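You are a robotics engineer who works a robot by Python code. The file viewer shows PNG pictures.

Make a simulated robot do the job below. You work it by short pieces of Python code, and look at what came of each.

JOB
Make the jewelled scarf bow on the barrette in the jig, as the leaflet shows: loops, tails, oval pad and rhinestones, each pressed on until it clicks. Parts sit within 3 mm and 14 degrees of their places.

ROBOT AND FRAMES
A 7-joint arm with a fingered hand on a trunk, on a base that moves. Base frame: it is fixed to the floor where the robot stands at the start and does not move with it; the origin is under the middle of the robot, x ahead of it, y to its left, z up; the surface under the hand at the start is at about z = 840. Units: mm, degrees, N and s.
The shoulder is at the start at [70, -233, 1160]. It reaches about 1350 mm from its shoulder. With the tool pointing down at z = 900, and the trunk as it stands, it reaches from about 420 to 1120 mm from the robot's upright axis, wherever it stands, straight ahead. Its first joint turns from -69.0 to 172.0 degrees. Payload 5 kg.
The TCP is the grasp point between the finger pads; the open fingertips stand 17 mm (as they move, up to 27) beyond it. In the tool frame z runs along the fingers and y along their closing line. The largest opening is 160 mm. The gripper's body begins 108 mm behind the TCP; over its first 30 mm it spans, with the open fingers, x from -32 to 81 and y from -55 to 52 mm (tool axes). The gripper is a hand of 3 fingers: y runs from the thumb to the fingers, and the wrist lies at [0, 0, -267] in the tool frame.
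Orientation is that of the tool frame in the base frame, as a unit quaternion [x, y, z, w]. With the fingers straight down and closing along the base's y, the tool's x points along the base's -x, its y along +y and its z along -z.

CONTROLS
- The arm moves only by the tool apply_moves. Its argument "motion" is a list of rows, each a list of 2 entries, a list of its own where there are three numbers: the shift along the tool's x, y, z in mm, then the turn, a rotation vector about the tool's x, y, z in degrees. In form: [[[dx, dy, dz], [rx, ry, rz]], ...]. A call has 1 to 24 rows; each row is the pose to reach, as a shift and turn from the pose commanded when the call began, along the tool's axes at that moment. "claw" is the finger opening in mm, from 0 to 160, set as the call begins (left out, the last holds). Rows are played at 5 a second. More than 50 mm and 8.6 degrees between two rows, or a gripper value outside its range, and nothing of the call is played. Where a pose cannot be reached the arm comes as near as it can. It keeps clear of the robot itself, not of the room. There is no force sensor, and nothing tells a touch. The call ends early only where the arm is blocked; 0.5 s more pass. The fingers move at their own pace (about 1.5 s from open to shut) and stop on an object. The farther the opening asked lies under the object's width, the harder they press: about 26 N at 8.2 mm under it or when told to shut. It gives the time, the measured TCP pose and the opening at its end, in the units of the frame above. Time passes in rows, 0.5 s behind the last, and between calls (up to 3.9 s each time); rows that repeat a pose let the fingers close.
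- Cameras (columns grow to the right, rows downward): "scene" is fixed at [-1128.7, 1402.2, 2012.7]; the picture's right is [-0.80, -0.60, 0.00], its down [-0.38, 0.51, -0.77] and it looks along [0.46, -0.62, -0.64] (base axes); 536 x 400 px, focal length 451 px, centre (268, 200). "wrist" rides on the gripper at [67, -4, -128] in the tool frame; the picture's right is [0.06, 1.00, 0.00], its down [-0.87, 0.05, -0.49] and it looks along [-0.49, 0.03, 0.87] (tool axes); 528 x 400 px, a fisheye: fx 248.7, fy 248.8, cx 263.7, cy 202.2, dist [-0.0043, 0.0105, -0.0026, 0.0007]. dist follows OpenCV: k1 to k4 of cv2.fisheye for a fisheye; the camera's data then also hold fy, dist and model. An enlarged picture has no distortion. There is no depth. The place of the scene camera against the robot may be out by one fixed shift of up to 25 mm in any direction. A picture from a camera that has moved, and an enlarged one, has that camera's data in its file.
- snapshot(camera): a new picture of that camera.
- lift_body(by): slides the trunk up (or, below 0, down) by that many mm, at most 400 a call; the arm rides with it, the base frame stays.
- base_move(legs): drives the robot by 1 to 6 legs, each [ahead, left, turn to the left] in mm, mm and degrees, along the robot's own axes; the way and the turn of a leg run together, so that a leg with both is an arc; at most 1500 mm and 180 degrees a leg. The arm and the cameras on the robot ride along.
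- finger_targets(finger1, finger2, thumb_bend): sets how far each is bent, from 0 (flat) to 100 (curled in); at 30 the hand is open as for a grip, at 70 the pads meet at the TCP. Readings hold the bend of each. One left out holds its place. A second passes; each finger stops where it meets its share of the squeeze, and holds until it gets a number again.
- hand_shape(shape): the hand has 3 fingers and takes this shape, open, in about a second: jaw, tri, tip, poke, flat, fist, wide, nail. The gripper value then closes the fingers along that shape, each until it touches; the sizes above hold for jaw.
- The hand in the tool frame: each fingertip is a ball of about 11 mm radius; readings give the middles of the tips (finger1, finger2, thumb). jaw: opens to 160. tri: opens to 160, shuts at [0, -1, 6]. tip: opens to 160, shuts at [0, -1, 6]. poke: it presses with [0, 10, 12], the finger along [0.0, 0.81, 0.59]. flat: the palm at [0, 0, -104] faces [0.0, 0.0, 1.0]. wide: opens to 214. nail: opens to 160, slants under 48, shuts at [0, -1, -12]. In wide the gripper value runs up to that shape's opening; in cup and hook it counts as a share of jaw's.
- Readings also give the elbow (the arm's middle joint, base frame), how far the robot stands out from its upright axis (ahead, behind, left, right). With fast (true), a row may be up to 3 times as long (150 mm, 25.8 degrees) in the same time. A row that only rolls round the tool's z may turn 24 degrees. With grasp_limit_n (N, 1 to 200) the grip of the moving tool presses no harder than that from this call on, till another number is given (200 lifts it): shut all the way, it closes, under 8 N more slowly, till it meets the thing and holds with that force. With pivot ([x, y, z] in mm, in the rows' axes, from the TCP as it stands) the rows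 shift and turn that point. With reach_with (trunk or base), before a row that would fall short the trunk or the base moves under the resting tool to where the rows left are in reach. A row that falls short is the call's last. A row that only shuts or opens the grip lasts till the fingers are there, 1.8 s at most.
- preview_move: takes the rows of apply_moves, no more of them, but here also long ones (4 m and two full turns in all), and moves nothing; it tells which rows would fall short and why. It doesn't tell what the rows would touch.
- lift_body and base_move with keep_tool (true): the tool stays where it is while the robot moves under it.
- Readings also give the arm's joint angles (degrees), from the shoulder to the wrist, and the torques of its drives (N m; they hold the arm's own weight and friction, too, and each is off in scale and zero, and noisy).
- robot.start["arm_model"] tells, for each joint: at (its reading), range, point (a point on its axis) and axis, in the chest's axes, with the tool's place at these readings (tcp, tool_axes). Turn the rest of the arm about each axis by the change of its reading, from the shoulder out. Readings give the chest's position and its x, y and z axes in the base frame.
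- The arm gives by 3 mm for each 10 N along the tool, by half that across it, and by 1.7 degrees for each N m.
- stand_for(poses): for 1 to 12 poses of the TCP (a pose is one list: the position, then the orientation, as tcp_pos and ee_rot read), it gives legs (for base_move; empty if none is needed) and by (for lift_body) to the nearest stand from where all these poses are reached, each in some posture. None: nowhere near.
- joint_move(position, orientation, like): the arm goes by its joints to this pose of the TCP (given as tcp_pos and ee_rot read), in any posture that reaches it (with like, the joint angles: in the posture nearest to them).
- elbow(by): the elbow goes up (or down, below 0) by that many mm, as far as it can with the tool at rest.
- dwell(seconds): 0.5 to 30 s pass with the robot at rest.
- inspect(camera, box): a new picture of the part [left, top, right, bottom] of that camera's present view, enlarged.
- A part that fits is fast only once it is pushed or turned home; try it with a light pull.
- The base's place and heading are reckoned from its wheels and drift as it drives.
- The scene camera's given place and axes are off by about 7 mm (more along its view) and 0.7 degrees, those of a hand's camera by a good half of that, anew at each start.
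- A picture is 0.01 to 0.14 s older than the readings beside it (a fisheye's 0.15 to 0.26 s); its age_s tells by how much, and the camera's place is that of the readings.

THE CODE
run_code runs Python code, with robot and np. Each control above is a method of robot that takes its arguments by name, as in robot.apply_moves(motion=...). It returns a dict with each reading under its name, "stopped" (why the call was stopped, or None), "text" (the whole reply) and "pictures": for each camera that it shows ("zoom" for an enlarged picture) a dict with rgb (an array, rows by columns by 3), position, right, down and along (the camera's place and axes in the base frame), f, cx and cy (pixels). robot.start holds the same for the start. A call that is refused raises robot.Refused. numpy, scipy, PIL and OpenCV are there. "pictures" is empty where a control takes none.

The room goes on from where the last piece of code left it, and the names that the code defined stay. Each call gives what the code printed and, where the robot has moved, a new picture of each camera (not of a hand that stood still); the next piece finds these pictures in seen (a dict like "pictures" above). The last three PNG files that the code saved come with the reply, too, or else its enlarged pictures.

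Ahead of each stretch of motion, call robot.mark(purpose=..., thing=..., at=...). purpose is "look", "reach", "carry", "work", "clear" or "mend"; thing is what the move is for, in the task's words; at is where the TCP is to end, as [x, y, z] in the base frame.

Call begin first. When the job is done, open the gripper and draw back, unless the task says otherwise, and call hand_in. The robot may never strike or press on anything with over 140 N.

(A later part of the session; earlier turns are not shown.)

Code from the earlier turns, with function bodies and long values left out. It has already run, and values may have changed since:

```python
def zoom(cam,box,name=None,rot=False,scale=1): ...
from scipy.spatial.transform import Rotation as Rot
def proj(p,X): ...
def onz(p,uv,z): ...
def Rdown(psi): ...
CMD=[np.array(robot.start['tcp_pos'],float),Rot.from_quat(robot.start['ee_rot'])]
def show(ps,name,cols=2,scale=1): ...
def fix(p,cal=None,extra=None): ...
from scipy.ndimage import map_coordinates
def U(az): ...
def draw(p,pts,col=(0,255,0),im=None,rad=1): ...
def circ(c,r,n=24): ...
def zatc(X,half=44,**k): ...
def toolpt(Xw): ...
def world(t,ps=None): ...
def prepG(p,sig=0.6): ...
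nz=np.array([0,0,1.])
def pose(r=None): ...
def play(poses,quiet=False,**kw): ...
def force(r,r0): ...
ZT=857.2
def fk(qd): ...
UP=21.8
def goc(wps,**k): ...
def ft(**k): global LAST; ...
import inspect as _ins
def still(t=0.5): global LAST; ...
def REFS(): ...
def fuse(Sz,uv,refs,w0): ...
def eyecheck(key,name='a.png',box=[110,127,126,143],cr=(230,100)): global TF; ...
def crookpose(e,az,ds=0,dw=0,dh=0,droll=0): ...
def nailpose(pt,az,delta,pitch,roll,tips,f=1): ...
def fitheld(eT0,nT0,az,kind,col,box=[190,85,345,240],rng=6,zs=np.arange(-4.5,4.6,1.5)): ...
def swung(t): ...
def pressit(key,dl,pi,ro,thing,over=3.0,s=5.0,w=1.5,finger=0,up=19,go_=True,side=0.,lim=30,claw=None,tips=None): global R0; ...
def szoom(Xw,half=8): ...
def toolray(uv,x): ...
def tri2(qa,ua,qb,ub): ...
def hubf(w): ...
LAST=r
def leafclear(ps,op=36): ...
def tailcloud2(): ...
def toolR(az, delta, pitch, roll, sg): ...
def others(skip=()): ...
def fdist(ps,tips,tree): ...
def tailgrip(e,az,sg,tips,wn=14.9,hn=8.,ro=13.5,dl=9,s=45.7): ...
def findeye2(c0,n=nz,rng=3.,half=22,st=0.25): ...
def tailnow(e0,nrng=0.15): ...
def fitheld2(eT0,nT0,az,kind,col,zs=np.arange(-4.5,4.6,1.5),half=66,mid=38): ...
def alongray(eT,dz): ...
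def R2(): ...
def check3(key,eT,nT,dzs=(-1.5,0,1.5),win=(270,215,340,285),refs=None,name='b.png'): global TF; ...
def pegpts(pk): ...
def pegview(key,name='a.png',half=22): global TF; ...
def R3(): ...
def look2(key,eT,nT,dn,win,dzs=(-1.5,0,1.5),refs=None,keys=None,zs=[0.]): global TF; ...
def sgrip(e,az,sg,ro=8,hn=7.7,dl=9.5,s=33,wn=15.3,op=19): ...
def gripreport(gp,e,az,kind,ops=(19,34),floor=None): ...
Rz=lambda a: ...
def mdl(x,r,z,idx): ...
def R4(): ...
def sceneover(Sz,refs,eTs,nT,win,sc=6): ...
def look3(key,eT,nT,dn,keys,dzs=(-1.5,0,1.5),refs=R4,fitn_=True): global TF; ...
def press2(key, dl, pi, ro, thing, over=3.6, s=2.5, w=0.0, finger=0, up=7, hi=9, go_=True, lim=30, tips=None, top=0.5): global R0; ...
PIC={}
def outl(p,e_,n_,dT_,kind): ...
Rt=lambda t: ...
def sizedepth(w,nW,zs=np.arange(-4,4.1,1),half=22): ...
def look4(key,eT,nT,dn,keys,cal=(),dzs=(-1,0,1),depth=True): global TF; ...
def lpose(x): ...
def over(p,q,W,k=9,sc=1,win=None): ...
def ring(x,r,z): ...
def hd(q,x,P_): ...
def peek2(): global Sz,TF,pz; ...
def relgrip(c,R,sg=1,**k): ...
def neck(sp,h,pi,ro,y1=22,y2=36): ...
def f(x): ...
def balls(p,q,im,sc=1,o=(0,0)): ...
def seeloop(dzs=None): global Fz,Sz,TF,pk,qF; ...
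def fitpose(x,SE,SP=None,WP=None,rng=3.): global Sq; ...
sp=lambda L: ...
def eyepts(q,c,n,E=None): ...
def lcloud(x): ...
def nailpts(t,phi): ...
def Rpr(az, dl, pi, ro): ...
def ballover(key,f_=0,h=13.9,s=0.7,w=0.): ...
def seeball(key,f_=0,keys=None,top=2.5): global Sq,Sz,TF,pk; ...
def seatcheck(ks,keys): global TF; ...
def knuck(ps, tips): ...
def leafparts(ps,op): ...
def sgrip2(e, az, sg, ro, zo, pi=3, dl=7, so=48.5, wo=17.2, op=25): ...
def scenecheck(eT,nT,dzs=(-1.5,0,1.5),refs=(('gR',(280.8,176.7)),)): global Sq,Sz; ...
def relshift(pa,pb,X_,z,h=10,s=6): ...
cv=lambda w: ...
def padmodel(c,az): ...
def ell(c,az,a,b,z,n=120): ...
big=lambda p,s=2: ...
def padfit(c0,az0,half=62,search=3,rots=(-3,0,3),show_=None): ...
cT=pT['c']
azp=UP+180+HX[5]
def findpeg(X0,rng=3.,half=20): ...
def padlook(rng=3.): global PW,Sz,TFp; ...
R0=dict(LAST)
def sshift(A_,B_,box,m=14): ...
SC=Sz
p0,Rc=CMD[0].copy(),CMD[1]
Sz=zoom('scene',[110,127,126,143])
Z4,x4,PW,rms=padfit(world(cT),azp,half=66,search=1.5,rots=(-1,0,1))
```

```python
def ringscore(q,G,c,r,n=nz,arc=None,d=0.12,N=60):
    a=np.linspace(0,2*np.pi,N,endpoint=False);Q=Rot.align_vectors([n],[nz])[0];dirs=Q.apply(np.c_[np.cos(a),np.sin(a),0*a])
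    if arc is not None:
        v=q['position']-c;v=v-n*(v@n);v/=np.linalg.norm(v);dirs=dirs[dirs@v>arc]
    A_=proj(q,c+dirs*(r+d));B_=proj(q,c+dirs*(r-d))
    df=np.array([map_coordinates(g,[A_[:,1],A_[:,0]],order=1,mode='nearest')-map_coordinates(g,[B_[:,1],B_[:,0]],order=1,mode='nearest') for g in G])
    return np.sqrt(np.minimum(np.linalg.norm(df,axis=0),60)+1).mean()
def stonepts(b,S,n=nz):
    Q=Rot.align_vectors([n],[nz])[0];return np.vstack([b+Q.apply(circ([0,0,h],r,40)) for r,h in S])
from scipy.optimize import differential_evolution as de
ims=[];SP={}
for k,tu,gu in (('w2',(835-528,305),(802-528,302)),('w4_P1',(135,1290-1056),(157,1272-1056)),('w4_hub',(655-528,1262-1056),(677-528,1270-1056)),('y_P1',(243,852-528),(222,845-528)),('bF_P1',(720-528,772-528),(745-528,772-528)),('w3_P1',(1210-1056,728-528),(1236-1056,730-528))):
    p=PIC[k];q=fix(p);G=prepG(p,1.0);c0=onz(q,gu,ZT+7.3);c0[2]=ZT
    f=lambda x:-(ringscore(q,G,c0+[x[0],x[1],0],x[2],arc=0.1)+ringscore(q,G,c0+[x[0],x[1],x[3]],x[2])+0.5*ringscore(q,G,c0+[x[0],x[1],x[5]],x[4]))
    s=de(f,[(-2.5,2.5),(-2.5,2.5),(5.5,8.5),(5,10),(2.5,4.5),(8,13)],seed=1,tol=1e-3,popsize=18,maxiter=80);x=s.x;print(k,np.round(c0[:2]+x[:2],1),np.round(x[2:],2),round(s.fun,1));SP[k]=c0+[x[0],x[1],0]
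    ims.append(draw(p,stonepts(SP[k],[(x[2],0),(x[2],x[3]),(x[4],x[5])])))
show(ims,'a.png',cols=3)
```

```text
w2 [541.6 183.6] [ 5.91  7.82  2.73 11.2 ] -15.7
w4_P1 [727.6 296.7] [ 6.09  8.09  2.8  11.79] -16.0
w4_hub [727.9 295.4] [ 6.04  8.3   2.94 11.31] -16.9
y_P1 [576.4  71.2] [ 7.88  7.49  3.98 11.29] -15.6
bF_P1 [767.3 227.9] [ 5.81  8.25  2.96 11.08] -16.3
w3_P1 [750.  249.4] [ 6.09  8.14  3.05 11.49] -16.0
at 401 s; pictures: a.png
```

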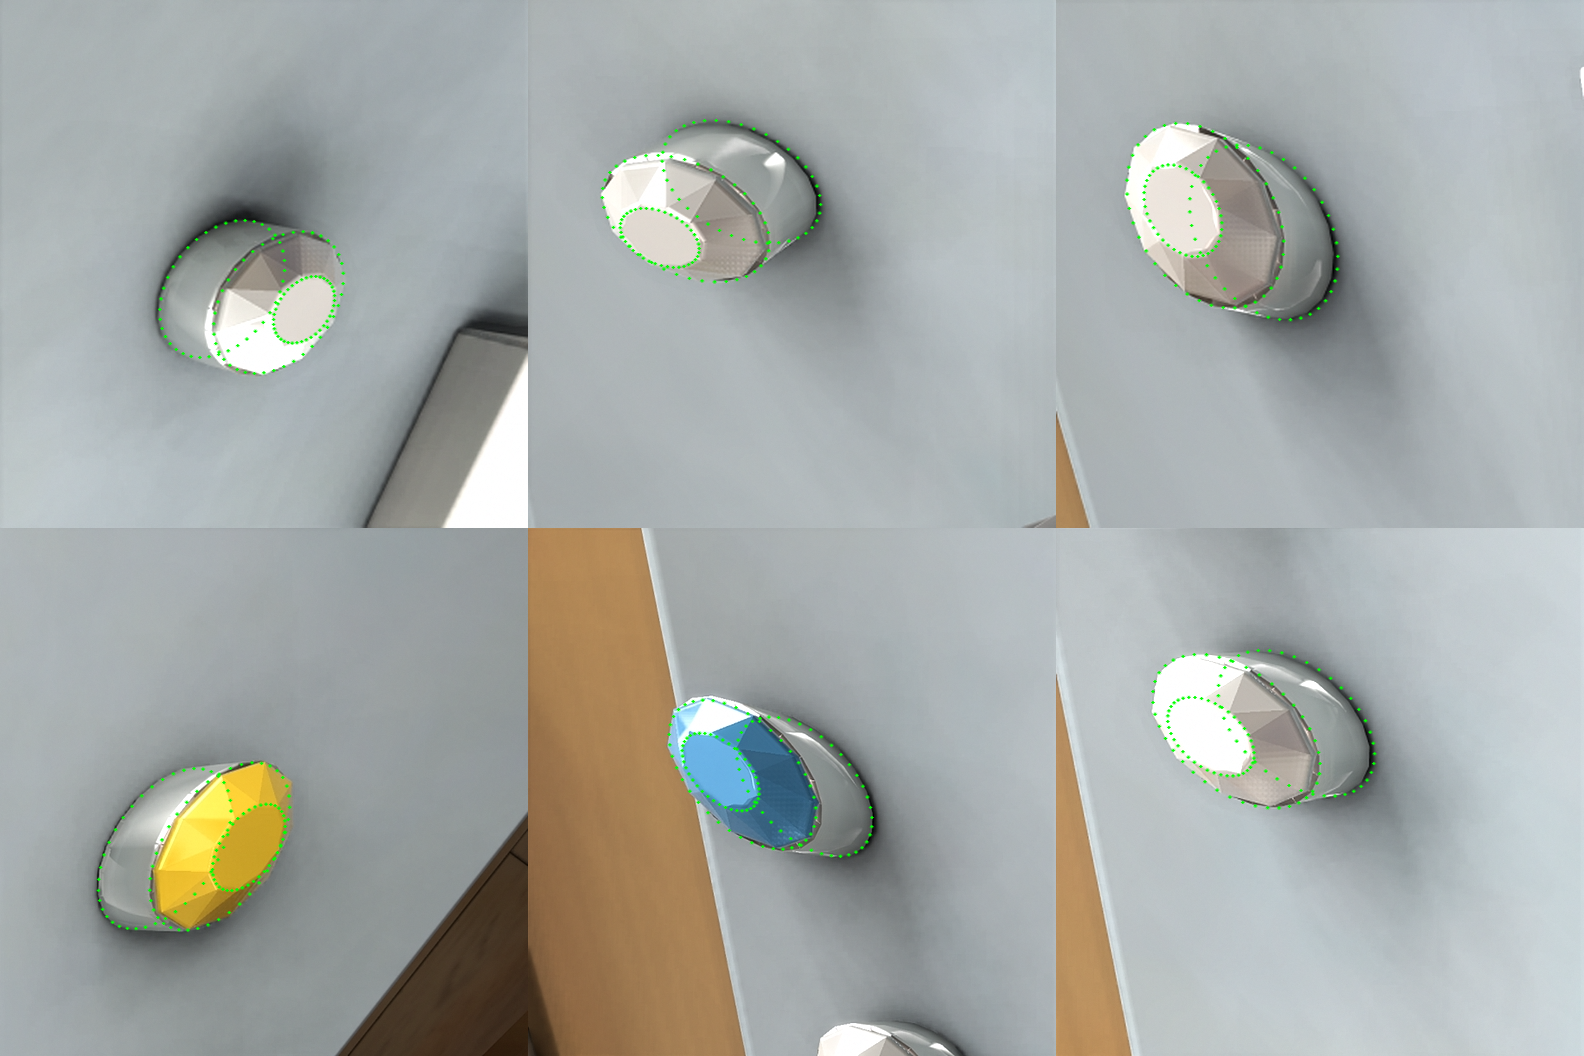

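```python
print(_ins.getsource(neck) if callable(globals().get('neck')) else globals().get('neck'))
SG={'w':[(6.,0),(6.,7.8),(3.,11.3)],'y':[(8.,0),(8.,7.6),(4.,11.3)]}
def fcloud(t,sd):
    t=np.array(t,float);rr=10.8 if sd>0 else 11.7;sl=.9 if sd>0 else .55;a=np.array([0,-sd*np.sin(sl),np.cos(sl)]);d=np.array([0,sd*np.cos(sl),np.sin(sl)])
    k=np.arange(900)+.5;ph=np.arccos(1-2*k/900);th=np.pi*(1+5**.5)*k;g=np.c_[np.cos(th)*np.sin(ph),np.sin(th)*np.sin(ph),np.cos(ph)];g=g[g[:,2]>-0.2]
    nc=t+(10.8*d-0.4*a if sd>0 else 14.8*d-1*a);u=np.linspace(0,2*np.pi,28,endpoint=False)
    disc=np.vstack([nc+r*(np.outer(np.cos(u),a)+np.outer(np.sin(u),[1,0,0])) for r in (7,4.5,2)])
    return np.vstack([t-a*s+rr*g for s in (0,4,8,12)]+[disc])
def pinchgeo(kind,zb=19.2):
    r,hg=SG[kind][1];df=r+np.sqrt(10.8**2-(zb-hg-6.3)**2);dt=r+np.sqrt(11.7**2-(zb-hg-5)**2);D=df+dt;dy=np.sqrt(D*D-225);op=dy-23
    f=np.array([15,op/2+11,6.3]);t=np.array([0,-op/2-12,5.]);s=t+(f-t)*dt/D;s[2]=zb
    return f,t,s
PADH={'c':(0,0),'T':(0,24.55),'B':(0,-24.55),'UR':(14.6,11.5),'UL':(-14.6,11.5),'DR':(14.6,-11.5),'DL':(-14.6,-11.5)}
def padtop(P2,placed,skip):
    # height over the pad's face, in pad coordinates (right, up)
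    H=np.where((P2[:,0]/24.5)**2+(P2[:,1]/34.5)**2<1,0.,-6.);H=np.where((np.abs(P2[:,0])>28)&(np.hypot(*P2.T)<62),1.5-np.clip(45-np.hypot(*P2.T),0,20)*0.3,H)
    for k,c in PADH.items():
        if k==skip:continue
        r=np.hypot(*(P2-c).T)
        H=np.maximum(H,np.where(r<=6,np.minimum(11.3,7.8+(6-r)*3.5/3),-9) if k in placed else np.where(r<=2.1,np.minimum(4.7,3.1+(2.1-r)*1.2),-9))
    return H
def hneed(key,placed,psi,kind='w',opn=0.):
    f,t,s=pinchgeo(kind);R=Rdown(psi-(UP-90));out=[]
    for tip,sd in ((f+[0,opn,0],1),(t-[0,opn,0],-1)):
        W=R.apply(fcloud(tip,sd)-s);out.append((padtop(W[:,:2]+PADH[key],placed,key)-W[:,2]).max())
    return np.array(out)
print(pinchgeo('w'),pinchgeo('y'))
PS=np.arange(-180,180,5)
def table(key,placed,kind='w'):
    h=np.array([max(hneed(key,placed,p,kind).max(),hneed(key,placed,p,kind,1.5).max()) for p in PS]);best=[(int(p),round(v,1)) for i,(p,v) in enumerate(zip(PS,h)) if v<=h[i-1] and v<=h[(i+1)%len(h)] and v<h.min()+1.5]
    print(key,placed,best);return h
W4=['UR','UL','DR','DL']
for k in W4:
    table(k,[]);table(k,[j for j in W4 if j!=k])
table('T',W4);table('B',W4);h=table('c',W4+['T','B'],'y')
```

```text
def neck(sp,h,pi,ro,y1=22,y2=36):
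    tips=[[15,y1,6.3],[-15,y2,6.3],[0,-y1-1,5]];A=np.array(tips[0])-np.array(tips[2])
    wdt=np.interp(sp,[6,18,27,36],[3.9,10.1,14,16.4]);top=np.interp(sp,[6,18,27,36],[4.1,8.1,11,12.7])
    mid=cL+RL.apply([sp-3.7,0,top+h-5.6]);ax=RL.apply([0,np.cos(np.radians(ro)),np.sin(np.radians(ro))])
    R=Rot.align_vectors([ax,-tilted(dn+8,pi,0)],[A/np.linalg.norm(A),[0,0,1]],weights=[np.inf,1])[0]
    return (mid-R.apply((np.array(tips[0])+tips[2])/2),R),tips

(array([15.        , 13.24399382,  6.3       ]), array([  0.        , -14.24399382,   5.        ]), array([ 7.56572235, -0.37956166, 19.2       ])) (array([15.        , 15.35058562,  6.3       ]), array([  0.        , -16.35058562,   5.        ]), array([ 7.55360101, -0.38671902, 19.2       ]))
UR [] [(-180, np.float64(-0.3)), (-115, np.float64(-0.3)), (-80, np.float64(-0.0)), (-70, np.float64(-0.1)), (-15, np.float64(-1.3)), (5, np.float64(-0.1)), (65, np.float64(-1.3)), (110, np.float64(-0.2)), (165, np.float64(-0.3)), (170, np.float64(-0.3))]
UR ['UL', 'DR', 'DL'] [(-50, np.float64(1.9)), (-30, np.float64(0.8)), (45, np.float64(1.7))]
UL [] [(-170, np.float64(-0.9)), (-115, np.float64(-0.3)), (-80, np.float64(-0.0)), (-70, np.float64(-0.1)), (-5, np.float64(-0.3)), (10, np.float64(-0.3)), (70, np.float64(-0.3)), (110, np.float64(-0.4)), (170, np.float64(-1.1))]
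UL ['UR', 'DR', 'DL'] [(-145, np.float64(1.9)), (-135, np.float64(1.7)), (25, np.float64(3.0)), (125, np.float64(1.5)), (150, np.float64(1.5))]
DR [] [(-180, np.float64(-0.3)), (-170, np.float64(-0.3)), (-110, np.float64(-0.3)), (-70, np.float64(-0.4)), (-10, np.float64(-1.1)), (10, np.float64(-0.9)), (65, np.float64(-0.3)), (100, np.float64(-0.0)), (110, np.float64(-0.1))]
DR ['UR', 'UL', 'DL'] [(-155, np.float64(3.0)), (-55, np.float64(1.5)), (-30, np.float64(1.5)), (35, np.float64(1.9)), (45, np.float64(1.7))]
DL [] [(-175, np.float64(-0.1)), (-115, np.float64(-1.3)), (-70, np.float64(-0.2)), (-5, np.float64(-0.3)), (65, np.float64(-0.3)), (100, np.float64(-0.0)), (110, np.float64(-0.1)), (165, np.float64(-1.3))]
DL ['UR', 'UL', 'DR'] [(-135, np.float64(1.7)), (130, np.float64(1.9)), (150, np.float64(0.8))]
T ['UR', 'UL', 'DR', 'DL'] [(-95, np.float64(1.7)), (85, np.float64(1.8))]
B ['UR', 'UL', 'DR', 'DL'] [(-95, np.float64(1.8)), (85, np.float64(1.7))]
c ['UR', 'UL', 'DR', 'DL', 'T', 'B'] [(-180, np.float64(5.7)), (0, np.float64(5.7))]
at 401 s; pictures: none, as the robot has not moved
```

```python
PS2=np.arange(-120,-9,5);print('        ',' '.join('%4d'%p for p in PS2))
def row(key,placed,kind='w'):
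    h=[max(hneed(key,placed,p,kind).max(),hneed(key,placed,p,kind,2).max()) for p in PS2];print('%-2s %-5s'%(key,len(placed)),' '.join('%4.1f'%v for v in h),placed)
row('DL',[]);row('UL',[]);row('UL',['DL']);row('DL',['UL']);row('DR',['DL','UL']);row('UR',['DL','UL']);row('UR',['DL','UL','DR']);row('DR',['DL','UL','UR']);row('T',W4);row('B',W4)
```

```text
-120 -115 -110 -105 -100  -95  -90  -85  -80  -75  -70  -65  -60  -55  -50  -45  -40  -35  -30  -25  -20  -15  -10
DL 0     -0.6 -1.3 -0.3  0.3  0.9  1.1  0.9  2.3  2.2  1.3 -0.2  0.7  2.4  3.9  4.1  4.2  3.6  3.2  3.2  2.7  1.3 -0.3 -0.3 []
UL 0      0.0 -0.3  0.5  2.2  2.9  2.2  1.2  1.1  0.2  0.3  0.0  0.6  1.5  2.9  3.9  4.0  4.4  4.3  3.9  3.4  2.4  0.9 -0.1 []
UL 1      6.0  8.0  9.3 10.1 10.5 10.5  9.6  9.4  9.0  8.5  8.5  7.8  6.3  4.1  3.9  4.0  4.4  4.3  3.9  3.4  2.4  0.9 -0.1 ['DL']
DL 1      5.9  6.9  7.7  8.0  8.3  9.6 10.0 10.0 10.0  9.4  8.6  6.8  4.5  3.9  4.1  4.2  3.6  3.2  3.2  2.7  1.3 -0.3 -0.3 ['UL']
DR 2      2.7  0.7 -0.3  0.3  0.9  1.1  0.9  2.3  2.2  1.3 -0.4  0.4  0.9  1.5  1.9  2.3  2.2  2.1  1.6  1.9  3.1  5.8  8.0 ['DL', 'UL']
UR 2      1.4 -0.2  0.5  2.2  2.9  2.2  1.2  1.1  0.2  0.3  0.0  0.6  1.1  1.5  1.9  2.1  1.9  1.5  1.0  1.9  3.1  5.8  8.0 ['DL', 'UL']
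UR 3      6.0  8.0  9.3 10.1 10.5 10.5  9.6  9.4  9.0  8.5  8.5  7.8  6.3  4.1  1.9  2.1  1.9  1.5  1.0  1.9  3.1  5.8  8.0 ['DL', 'UL', 'DR']
DR 3      5.9  6.9  7.7  8.0  8.3  9.6 10.0 10.0 10.0  9.4  8.6  6.8  4.5  1.8  1.9  2.3  2.2  2.1  1.6  1.9  3.1  5.8  8.0 ['DL', 'UL', 'UR']
T  4     10.0  9.3  8.0  6.1  2.9  1.7  3.3  4.9  6.3  7.1  8.0  9.7 10.5 10.9 11.0 11.0 11.0 11.0 10.7 10.3  9.7  8.5  6.6 ['UR', 'UL', 'DR', 'DL']
B  4      7.8  6.9  6.0  4.7  2.9  1.8  3.4  5.0  6.2  7.0  7.6  8.1  8.5  8.8  8.8  8.8  8.8  8.7  8.4  7.9  7.4  6.3  5.1 ['UR', 'UL', 'DR', 'DL']
at 401 s; pictures: none, as the robot has not moved
```

```python
robot.mark(purpose='clear',thing='oval pad',at=[float(v) for v in pose()[0]+[0,0,30]])
p0,Rc=CMD[0].copy(),CMD[1]
rows=[(p0+[0,0,z],Rc) for z in (0,0.2,3,12,24,30,30.002,30.004)]
play(rows,claw=74,grasp_limit_n=4)
Z4,x4,PW,rms=padfit(PW['c'],azp,half=60,search=2,rots=(-1,0,1));print(np.round(x4,2),rms,{k:hubf(v).tolist() for k,v in PW.items()})
Sz=zoom('scene',[110,127,126,143]);SPAD=Sz;print('pad',sshift(SC,Sz,(160,130,260,200)),'plaid',sshift(SC,Sz,(60,220,160,280)))
show([zatc(PW['c'],120),Sz],'a.png')
```

```text
t 403.9 tcp [602.2 335.  939.8] psi -69.4 err [ 0.5  3.1 -0.6] rot err [-0.03 -0.04 -0.13] w 74.0 stop None
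  tips [[15.3, 47.2, 7.1], [-14.2, 47.6, 5.2], [-0.4, -48.9, 5.6]] bend [52.0, 52.0, 51.0]
  q [124.0, 9.4, -116.7, 105.4, -61.6, 27.4, 5.8] tq [44.7, 5.27, 14.08, -7.55, -0.28, 0.03, 0.02]
[ 0.71 -0.74  0.57 -0.78  0.18  0.55] 0.26458855112744045 {'c': [1.0, -0.5, 903.7], 'T': [1.0, -25.0, 903.9], 'B': [1.0, 24.1, 903.5], 'a': [15.6, -12.0, 904.0], 'b': [-13.6, -12.0, 903.7], 'd': [15.6, 11.0, 903.8], 'f': [-13.6, 11.0, 903.5]}
pad (array([0., 0.]), 0.98) plaid (array([0.5 , 0.25]), 0.96)
at 404 s; pictures: scene, wrist, a.png
```

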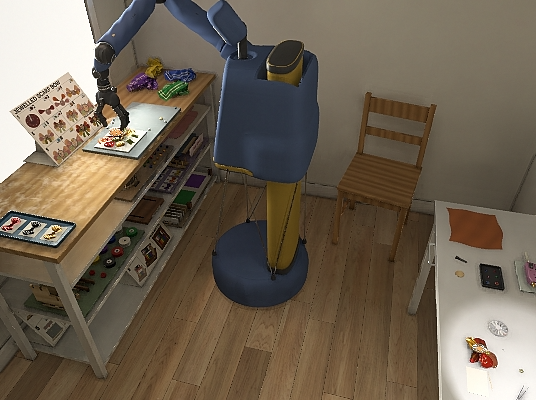

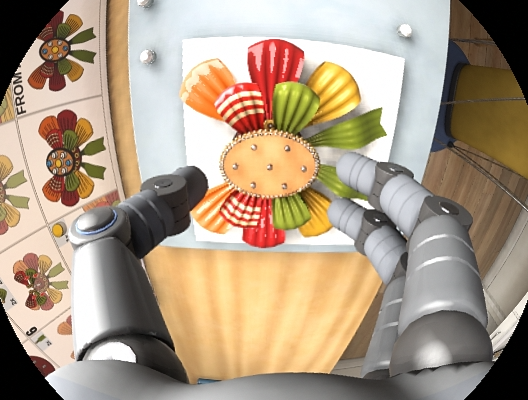

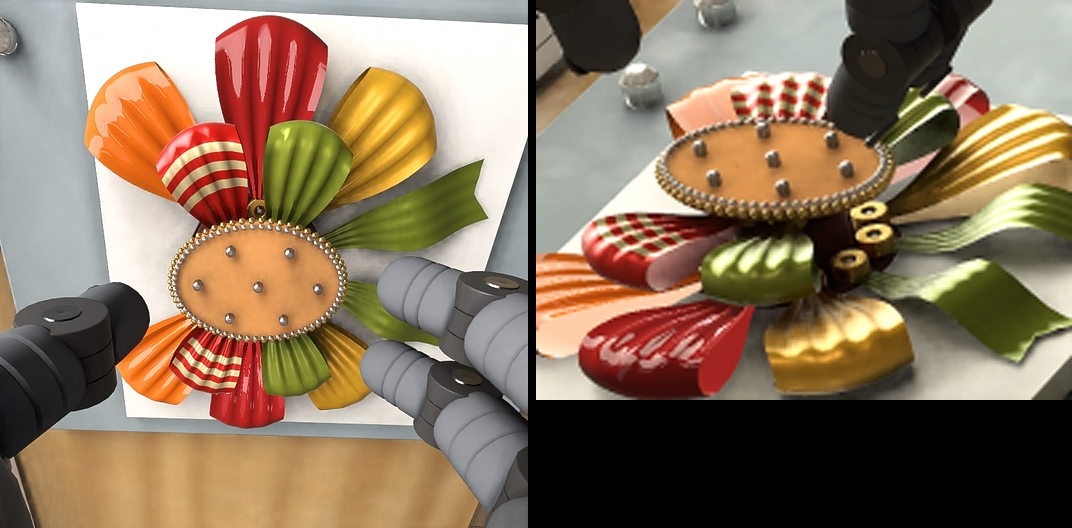

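```python
PCH=np.array([601.1,335.0,903.0]);PADP={k:PCH+r*U(UP-90)+u*U(UP) for k,(r,u) in PADH.items()}
def spose(b,psi,kind='w',roll=1.2):
    f,t,s=pinchgeo(kind);R=Rdown(psi)*Rot.from_euler('x',-roll,degrees=True);return (np.array(b)-R.apply(s),R)
b=np.array([541.6,183.6,ZT]);gp=spose(b,-70);f_,t_,s_=pinchgeo('w')
print([round((gp[0]+gp[1].apply(fcloud(t,sd)))[:,2].min()-ZT,2) for t,sd in ((f_,1),(t_,-1))])
hp=(gp[0]+[0,0,18],gp[1])
robot.mark(purpose='reach',thing='white rhinestone',at=[float(v) for v in gp[0]])
goc([(gp[0]+[8,14,58],gp[1]),hp],v=32,blend=30,claw=34,lim=4)
ft(finger1=65.5,finger2=92,thumb_bend=62)
show([zatc(b+[0,0,8],60),szoom(b+[0,0,35],12)],'a.png')
```

```text
[np.float64(0.66), np.float64(0.86)]
t 406.2 tcp [539.7 189.6 894.4] psi -69.9 err [0.1 1.7 0.7] rot err [ 0.12  0.14 -0.24] w 35.4 stop None
  tips [[15.1, 27.8, 6.0], [-15.0, 27.9, 6.6], [0.6, -29.1, 4.6]] bend [61.0, 62.0, 61.0]
  q [123.6, 21.1, -117.4, 126.3, -60.5, 18.1, 13.5] tq [40.66, 0.48, 14.31, -5.34, -0.19, 0.2, 0.1]
t 407.5 tcp [539.6 189.4 894.7] psi -69.9 err [-0.   1.5  1. ] rot err [ 0.12  0.14 -0.24] w 36.2 stop None
  tips [[14.7, 20.9, 6.0], [-15.1, 15.0, 2.5], [1.1, -28.4, 5.7]] bend [65.0, 69.0, 61.0]
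  q [123.6, 21.1, -117.3, 126.3, -60.5, 18.1, 13.5] tq [40.59, 0.39, 13.64, -5.38, -0.24, 0.23, 0.23]
at 407 s; pictures: scene, wrist, a.png
```

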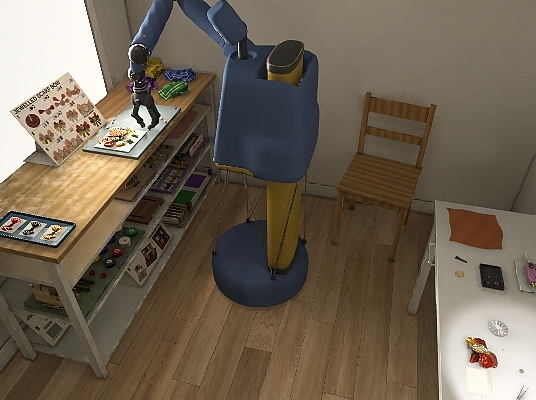

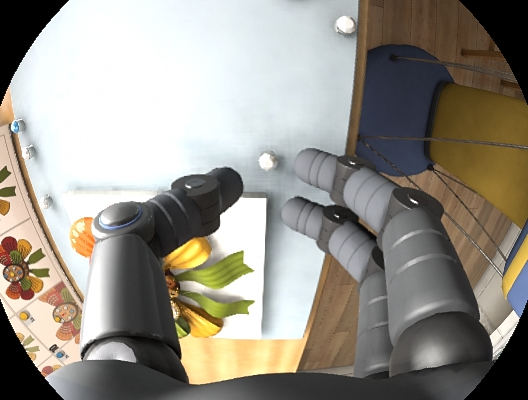

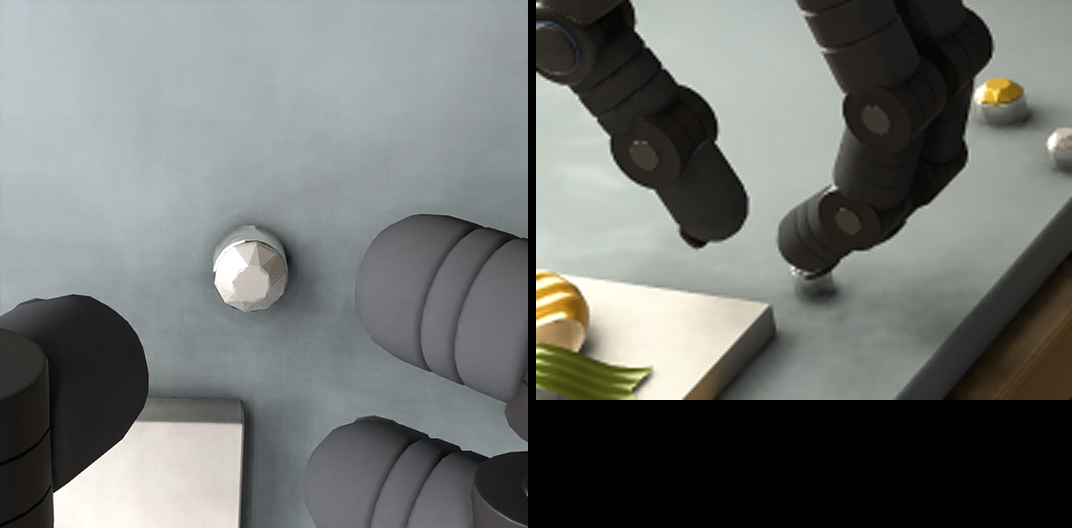

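```python
def stonefit(b0,kind='w',n=nz,rng=3.,half=20,base=True,freeh=False,mask=True):
    S=SG[kind];p=zatc(np.array(b0)+8*n,half);q=fix(p);Q=Rot.align_vectors([n],[nz])[0];best=np.zeros(3)
    def sc(G,x,d):
        c=b0+Q.apply([x[0],x[1],0]);return ringscore(q,G,c+n*S[1][1],S[1][0]-0.05,n,d=d)+0.6*ringscore(q,G,c+n*S[2][1],S[2][0]-0.1,n,d=d)+(0.6*ringscore(q,G,c+0.2*n,S[0][0]-0.05,n,arc=0.3,d=d) if base else 0)
    G=prepG(p,2.2);g=np.arange(-rng,rng+.01,0.25);s,u,v=max((sc(G,(u,v),0.25),u,v) for u in g for v in g)
    G=prepG(p,1.2);g=np.arange(-.3,.31,0.05);s,u,v=max((sc(G,(u+a,v+c),0.14),u+a,v+c) for a in g for c in g)
    b=b0+Q.apply([u,v,0]);return b,s,p,draw(p,stonepts(b,S,n))
still(1.5);print(LAST['fingertips'],LAST['bend'])
b1,s1,p,im=stonefit(b);print(b1,s1,toolpt(b1))
show([im,szoom(b+[0,0,35],12)],'a.png')
```

```text
[[14.7, 20.9, 6.0], [-14.7, -1.2, -6.2], [1.1, -28.4, 5.7]] [65.0, 76.0, 61.0]
[543.2  183.65 857.2 ] 13.531444 [ 7.84754598 -2.32636558 35.95766188]
at 409 s; pictures: scene, wrist, a.png
```

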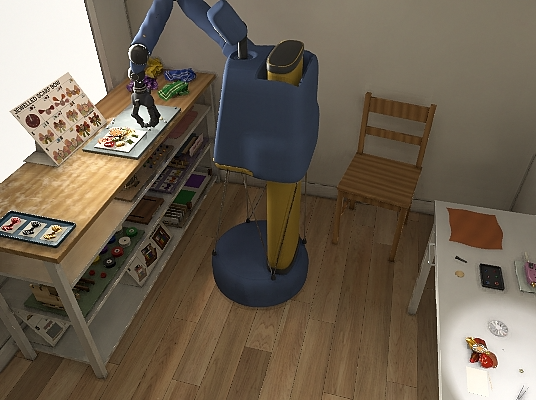

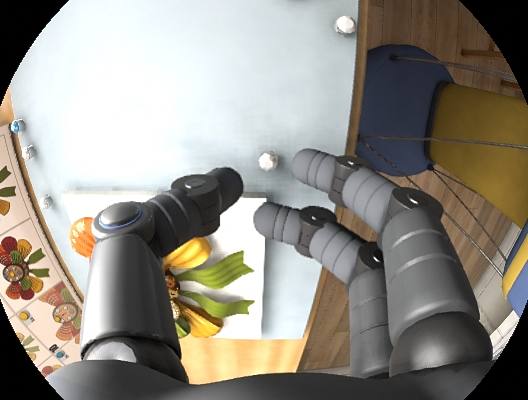

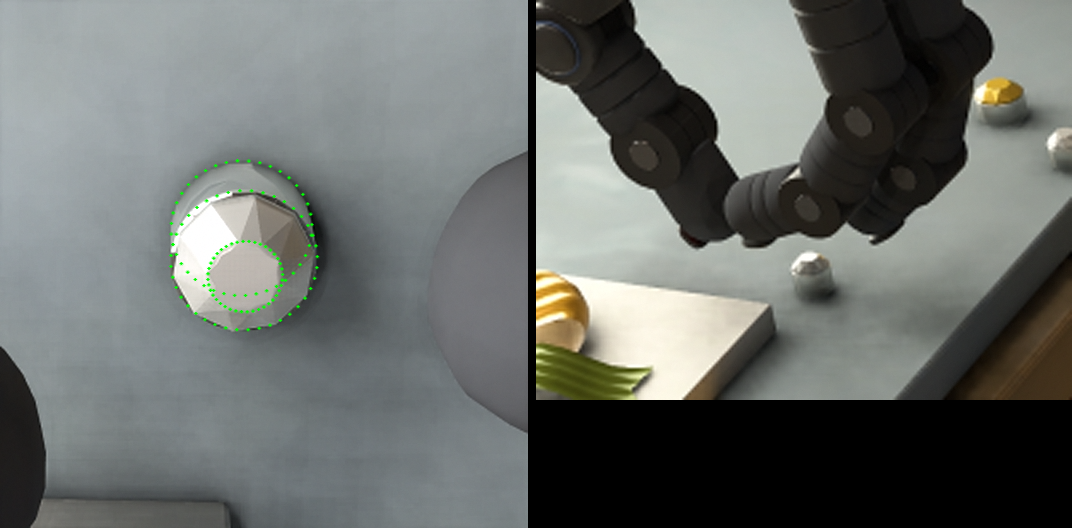

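```python
gp=spose(b1,-70);R0=dict(LAST);p_,R_=pose();print(p_,CMD[0])
dv=gp[0]-p_;dv[2]=876.1-CMD[0][2];p0,Rc=CMD[0].copy(),CMD[1]
play([(p0+np.r_[dv[:2]*min(1,2.5*t),dv[2]*t],Rc) for t in (0.15,0.4,0.65,0.85,0.96,1.0,1.0001)]);print('force',force(LAST,R0))
ft(finger1=66.8,thumb_bend=66.3)
b2,s2,p,im=stonefit(b1,rng=2);print(b2,s2,toolpt(b2),toolpt(b2+[0,0,7.8]))
A=zatc(b2+[0,0,8],44)
show([im,balls(A,fix(A),A['rgb'].copy()),szoom(b+[0,0,20],8)],'a.png',cols=3)
```

```text
[538.98919573 190.5360108  893.18334872] [539.61391992 187.91525429 893.6638297 ]
t 410.9 tcp [540.2 191.5 877. ] psi -70.0 err [-1.1  3.4  0.9] rot err [ 0.27  0.17 -0.17] w 35.8 stop None
  tips [[14.7, 20.9, 6.0], [-15.2, -16.7, -21.9], [1.1, -28.4, 5.7]] bend [65.0, 86.0, 62.0]
  q [122.7, 20.6, -118.4, 126.0, -59.7, 16.7, 13.4] tq [39.5, 0.64, 13.82, -2.64, -0.09, 0.58, 0.04]
force [2.2 0.2 0.1]
t 412.0 tcp [539.8 191.  876.2] psi -69.9 err [-1.5  2.9  0.1] rot err [ 0.12  0.14 -0.24] w 28.3 stop None
  tips [[14.8, 19.4, 5.9], [-15.0, -22.5, -28.8], [-0.3, -21.4, 4.4]] bend [66.0, 89.0, 39.0]
  q [122.6, 20.6, -118.5, 126.0, -59.7, 16.7, 13.4] tq [41.08, 1.72, 13.07, -5.17, -0.24, 0.2, -0.02]
[541.6 184.4 857.2] 14.287287 [ 7.80325213  0.12741028 19.83376394] [ 7.82775417  0.29321152 12.03556482]
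at 412 s; pictures: scene, wrist, a.png
```

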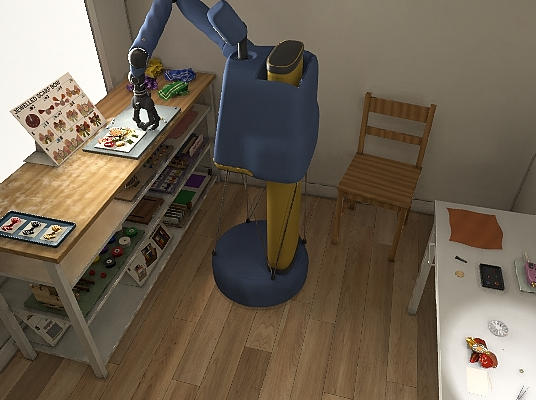

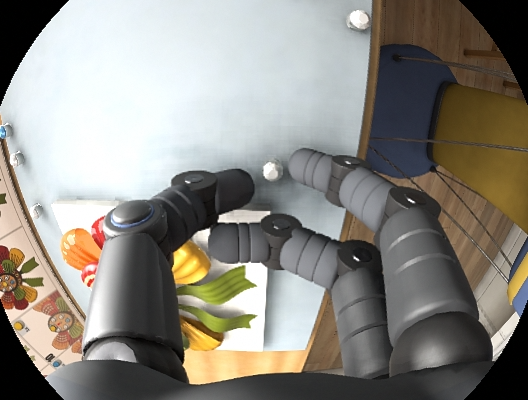

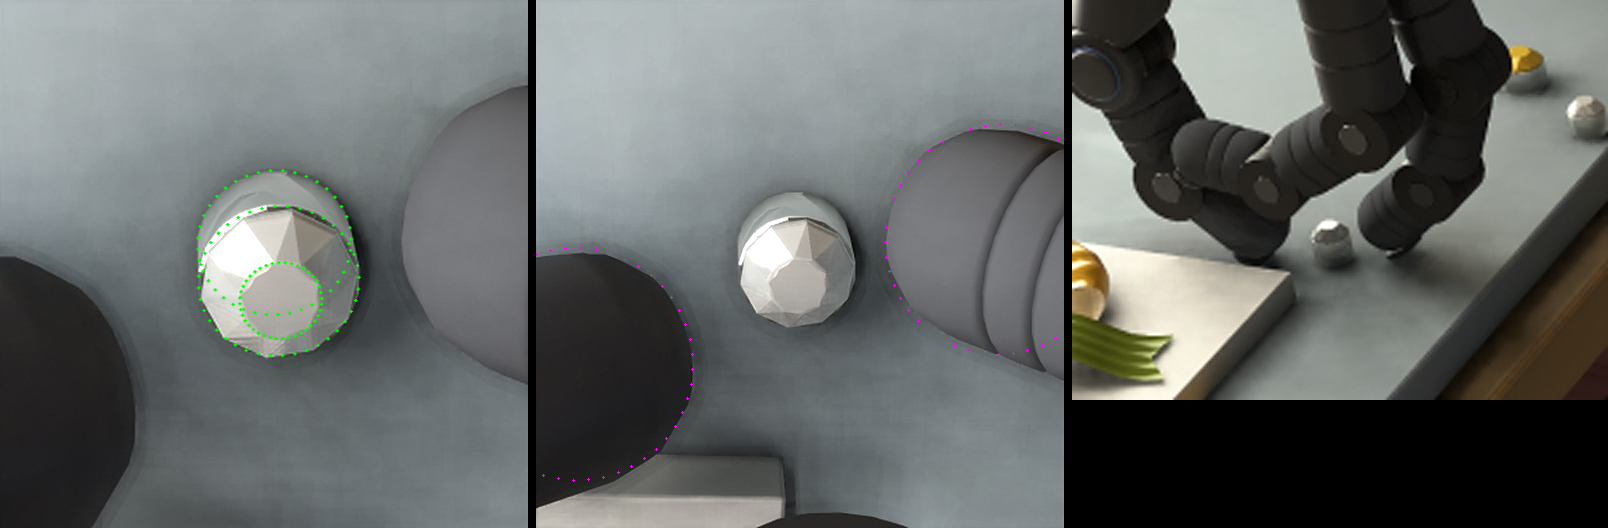

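```python
def f2cloud(t=(-15,4.5,-1.),sl=1.13):
    t=np.array(t,float);a=np.array([0,-np.sin(sl),np.cos(sl)]);d=np.array([0,np.cos(sl),np.sin(sl)])
    k=np.arange(900)+.5;ph=np.arccos(1-2*k/900);th=np.pi*(1+5**.5)*k;g=np.c_[np.cos(th)*np.sin(ph),np.sin(th)*np.sin(ph),np.cos(ph)];g=g[g[:,2]>-0.2]
    nc=t+10.8*d-0.4*a;u=np.linspace(0,2*np.pi,28,endpoint=False)
    return np.vstack([t-a*s+10.8*g for s in (0,5,10,15,20)]+[t-a*27+12.5*g]+[nc+r*(np.outer(np.cos(u),a)+np.outer(np.sin(u),[1,0,0])) for r in (7,4.5,2)])
def h2(key,placed,psi,kind='w'):
    f,t,s=pinchgeo(kind);W=Rdown(psi-(UP-90)).apply(f2cloud()-s);return round((padtop(W[:,:2]+PADH[key],placed,key)-W[:,2]).max(),1)
print(h2('DL',[],-70),h2('UL',['DL'],-12),h2('DR',['DL','UL'],-70),h2('UR',['DL','UL'],-70),h2('UR',['DL','UL','DR'],-30),h2('DR',['DL','UL','UR'],-30),h2('DR',['DL','UL','UR'],-55),h2('T',W4,-95),h2('B',W4,-95),h2('c',W4+['T','B'],0,'y'))
```

```text
-6.9 0.5 1.3 1.3 -3.7 -5.8 -4.0 -8.5 -1.4 2.2
at 412 s; pictures: none, as the robot has not moved
```

```python
ft(finger1=66.8,finger2=73.3,thumb_bend=66.0)
b2,s2,p,im=stonefit(b2,rng=2);print(b2,s2,toolpt(b2),toolpt(b2+[0,0,7.8]))
A=zatc(b2+[0,0,8],44)
show([im,balls(A,fix(A),A['rgb'].copy()),szoom(b+[0,0,20],8)],'a.png',cols=3)
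```

```text
t 413.3 tcp [539.8 191.1 876.3] psi -69.9 err [-1.5  3.   0.2] rot err [ 0.12  0.14 -0.24] w 27.4 stop None
  tips [[14.8, 19.4, 5.9], [-15.5, -14.5, -21.5], [0.0, -21.0, 4.1]] bend [66.0, 85.0, 39.0]
  q [122.6, 20.6, -118.5, 126.0, -59.7, 16.7, 13.4] tq [41.21, 1.72, 13.97, -4.28, -0.29, 0.12, 0.17]
[541.7 184.5 857.2] 14.262791 [ 7.80165619  0.14215529 19.83272173] [ 7.82625104  0.3072484  12.03450788]
at 413 s; pictures: scene, wrist, a.png
```

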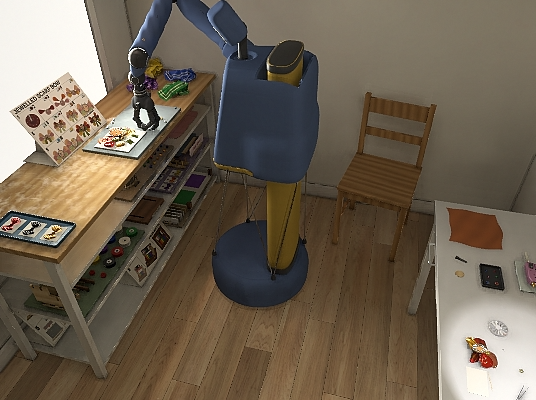

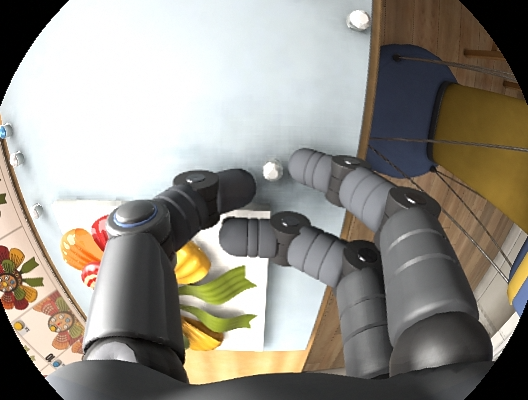

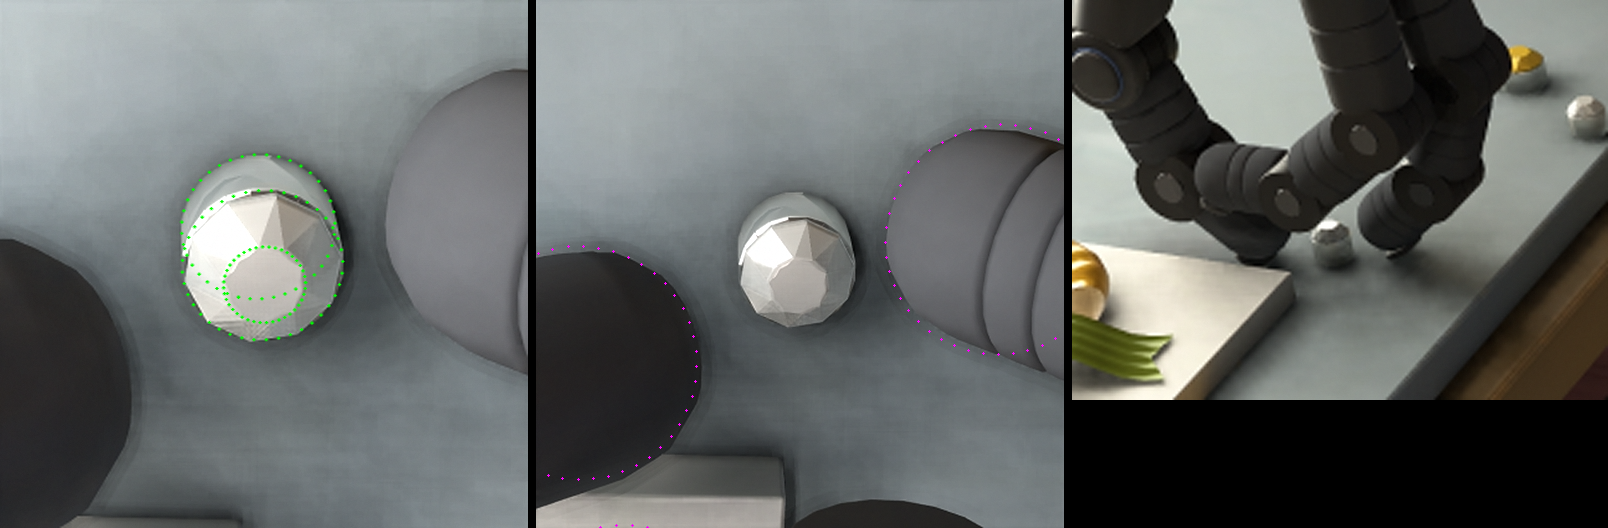

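```python
still(2.0);print(LAST['fingertips'],LAST['bend'])
ft(thumb_bend=66.0)
b2,s2,p,im=stonefit(b2,rng=2);print(b2,s2,toolpt(b2),toolpt(b2+[0,0,7.8]))
A=zatc(b2+[0,0,8],44)
show([im,balls(A,fix(A),A['rgb'].copy()),szoom(b+[0,0,20],8)],'a.png',cols=3)
```

```text
[[14.8, 19.4, 5.9], [-14.2, -7.3, -14.7], [0.8, -20.1, 5.0]] [66.0, 81.0, 66.0]
t 416.6 tcp [540.1 191.  877.4] psi -69.9 err [-1.2  2.9  1.3] rot err [ 0.28  0.17 -0.24] w 26.7 stop None
  tips [[14.8, 19.4, 5.9], [-14.2, -5.9, -10.0], [0.8, -20.1, 5.0]] bend [66.0, 79.0, 66.0]
  q [122.7, 20.6, -118.4, 126.1, -59.7, 16.6, 13.4] tq [40.19, 0.51, 12.48, -3.72, -0.32, 0.34, -0.09]
[541.85 184.7  857.2 ] 14.043371 [ 7.32802824  0.67238642 21.65313961] [ 7.34884081  0.81843054 13.85453474]
at 417 s; pictures: scene, wrist, a.png
```

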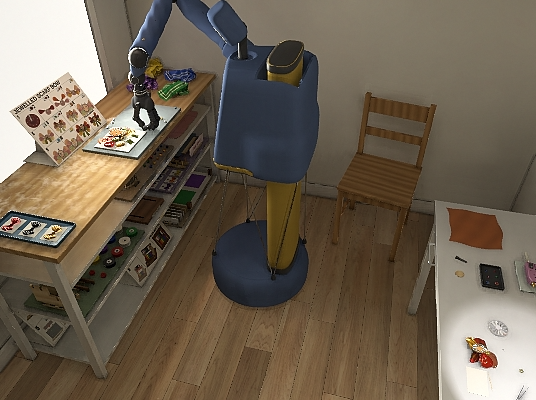

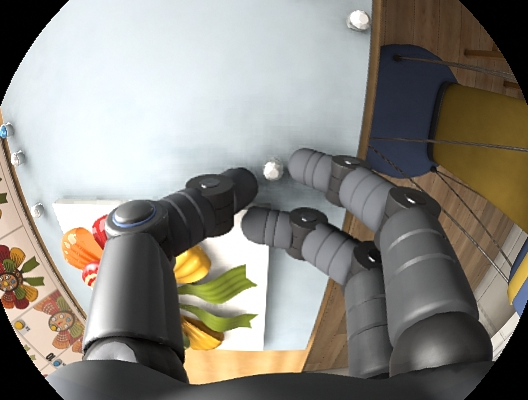

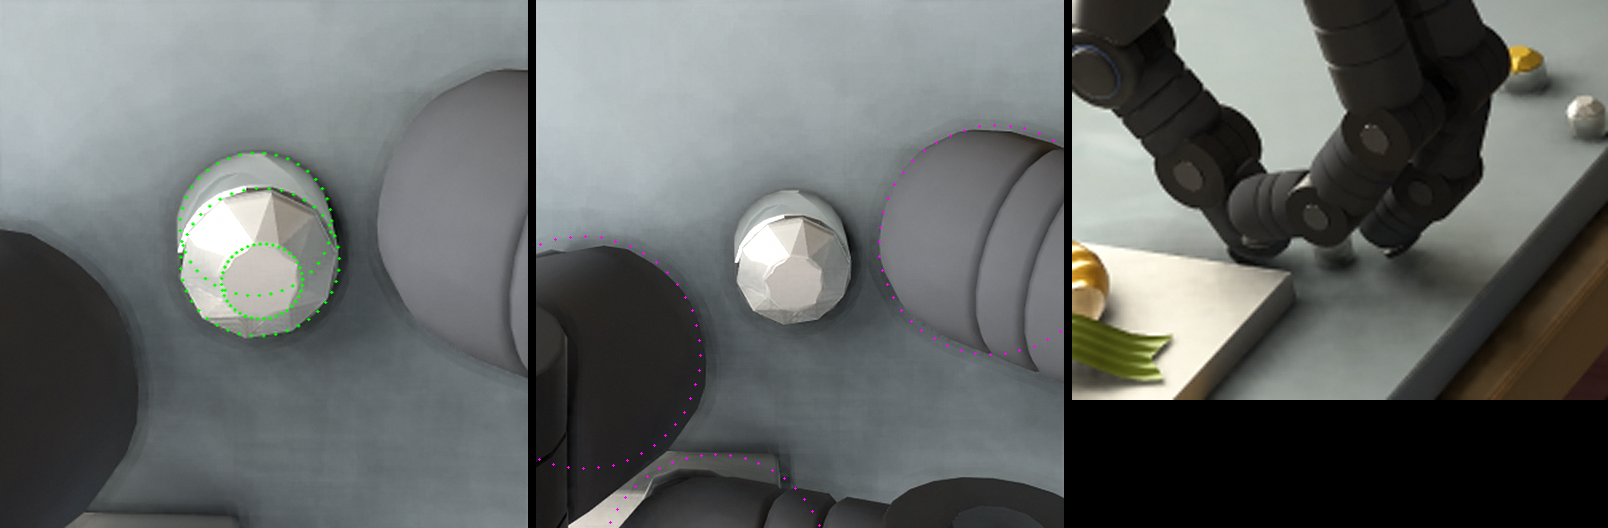

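```python
ft(finger2=66)
A=zatc(b2+[0,0,8],60)
show([balls(A,fix(A),A['rgb'].copy()),szoom(b+[0,0,20],8)],'a.png')
```

```text
t 417.9 tcp [539.9 190.9 877. ] psi -69.9 err [-1.4  2.8  0.9] rot err [ 0.28  0.17 -0.24] w 26.8 stop None
  tips [[14.8, 19.4, 5.9], [-14.7, 3.7, -4.3], [0.5, -19.6, 4.3]] bend [66.0, 75.0, 65.0]
  q [122.7, 20.6, -118.4, 126.1, -59.7, 16.6, 13.4] tq [39.66, 0.49, 11.89, -5.49, -0.33, 0.39, 0.08]
at 418 s; pictures: scene, wrist, a.png
```

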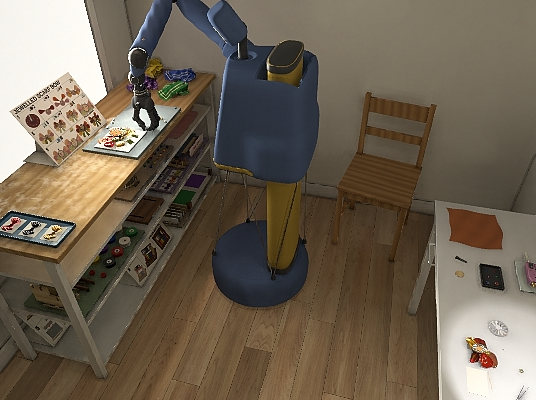

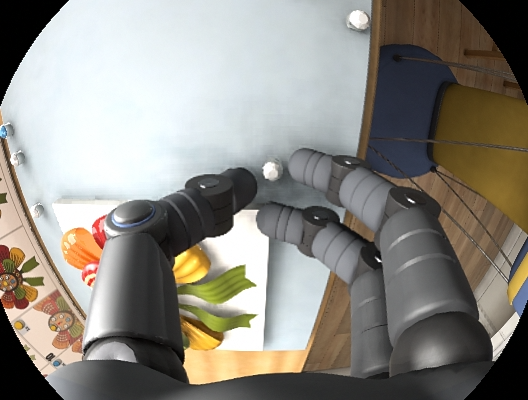

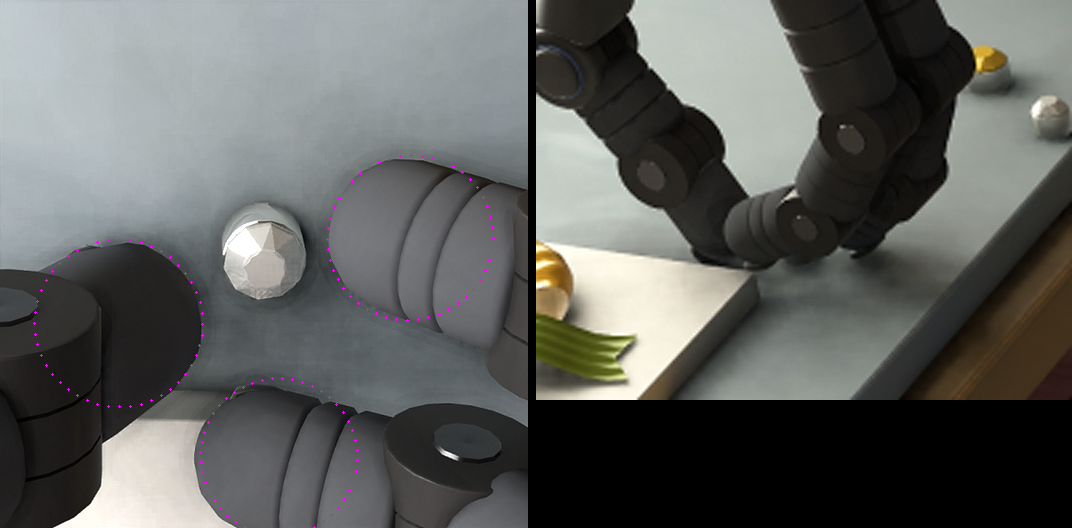

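```python
ft(finger2=74.5) if False else None
p0,Rc=CMD[0].copy(),CMD[1]
ft(finger1=67.3,finger2=74.6,thumb_bend=67.0) if False else None
play([(p0-[0,0,0.6],Rc)],quiet=True)
ft(finger1=72,finger2=74.6,thumb_bend=72);still(0.6);print(LAST['fingertips'],LAST['bend'],'force',force(LAST,R0))
A=zatc(b2+[0,0,8],44)
show([zatc(b2+[0,0,8],20),balls(A,fix(A),A['rgb'].copy()),szoom(b+[0,0,20],8)],'a.png',cols=3)
```

```text
t 419.9 tcp [539.8 190.4 878.1] psi -69.8 err [-1.5  2.3  2.6] rot err [ 0.37  0.1  -0.33] w 18.1 stop None
  tips [[15.0, 10.0, 5.0], [-14.5, 5.7, 1.5], [-0.4, -19.0, 5.0]] bend [70.0, 73.0, 67.0]
  q [122.7, 20.6, -118.4, 126.1, -59.7, 16.4, 13.5] tq [38.24, -0.02, 11.63, -2.38, -0.08, 0.55, 0.16]
[[15.3, 6.4, 2.8], [-14.7, 4.9, 0.4], [-0.2, -18.7, 6.3]] [72.0, 73.0, 67.0] force [0.4 0.4 5.2]
at 420 s; pictures: scene, wrist, a.png
```

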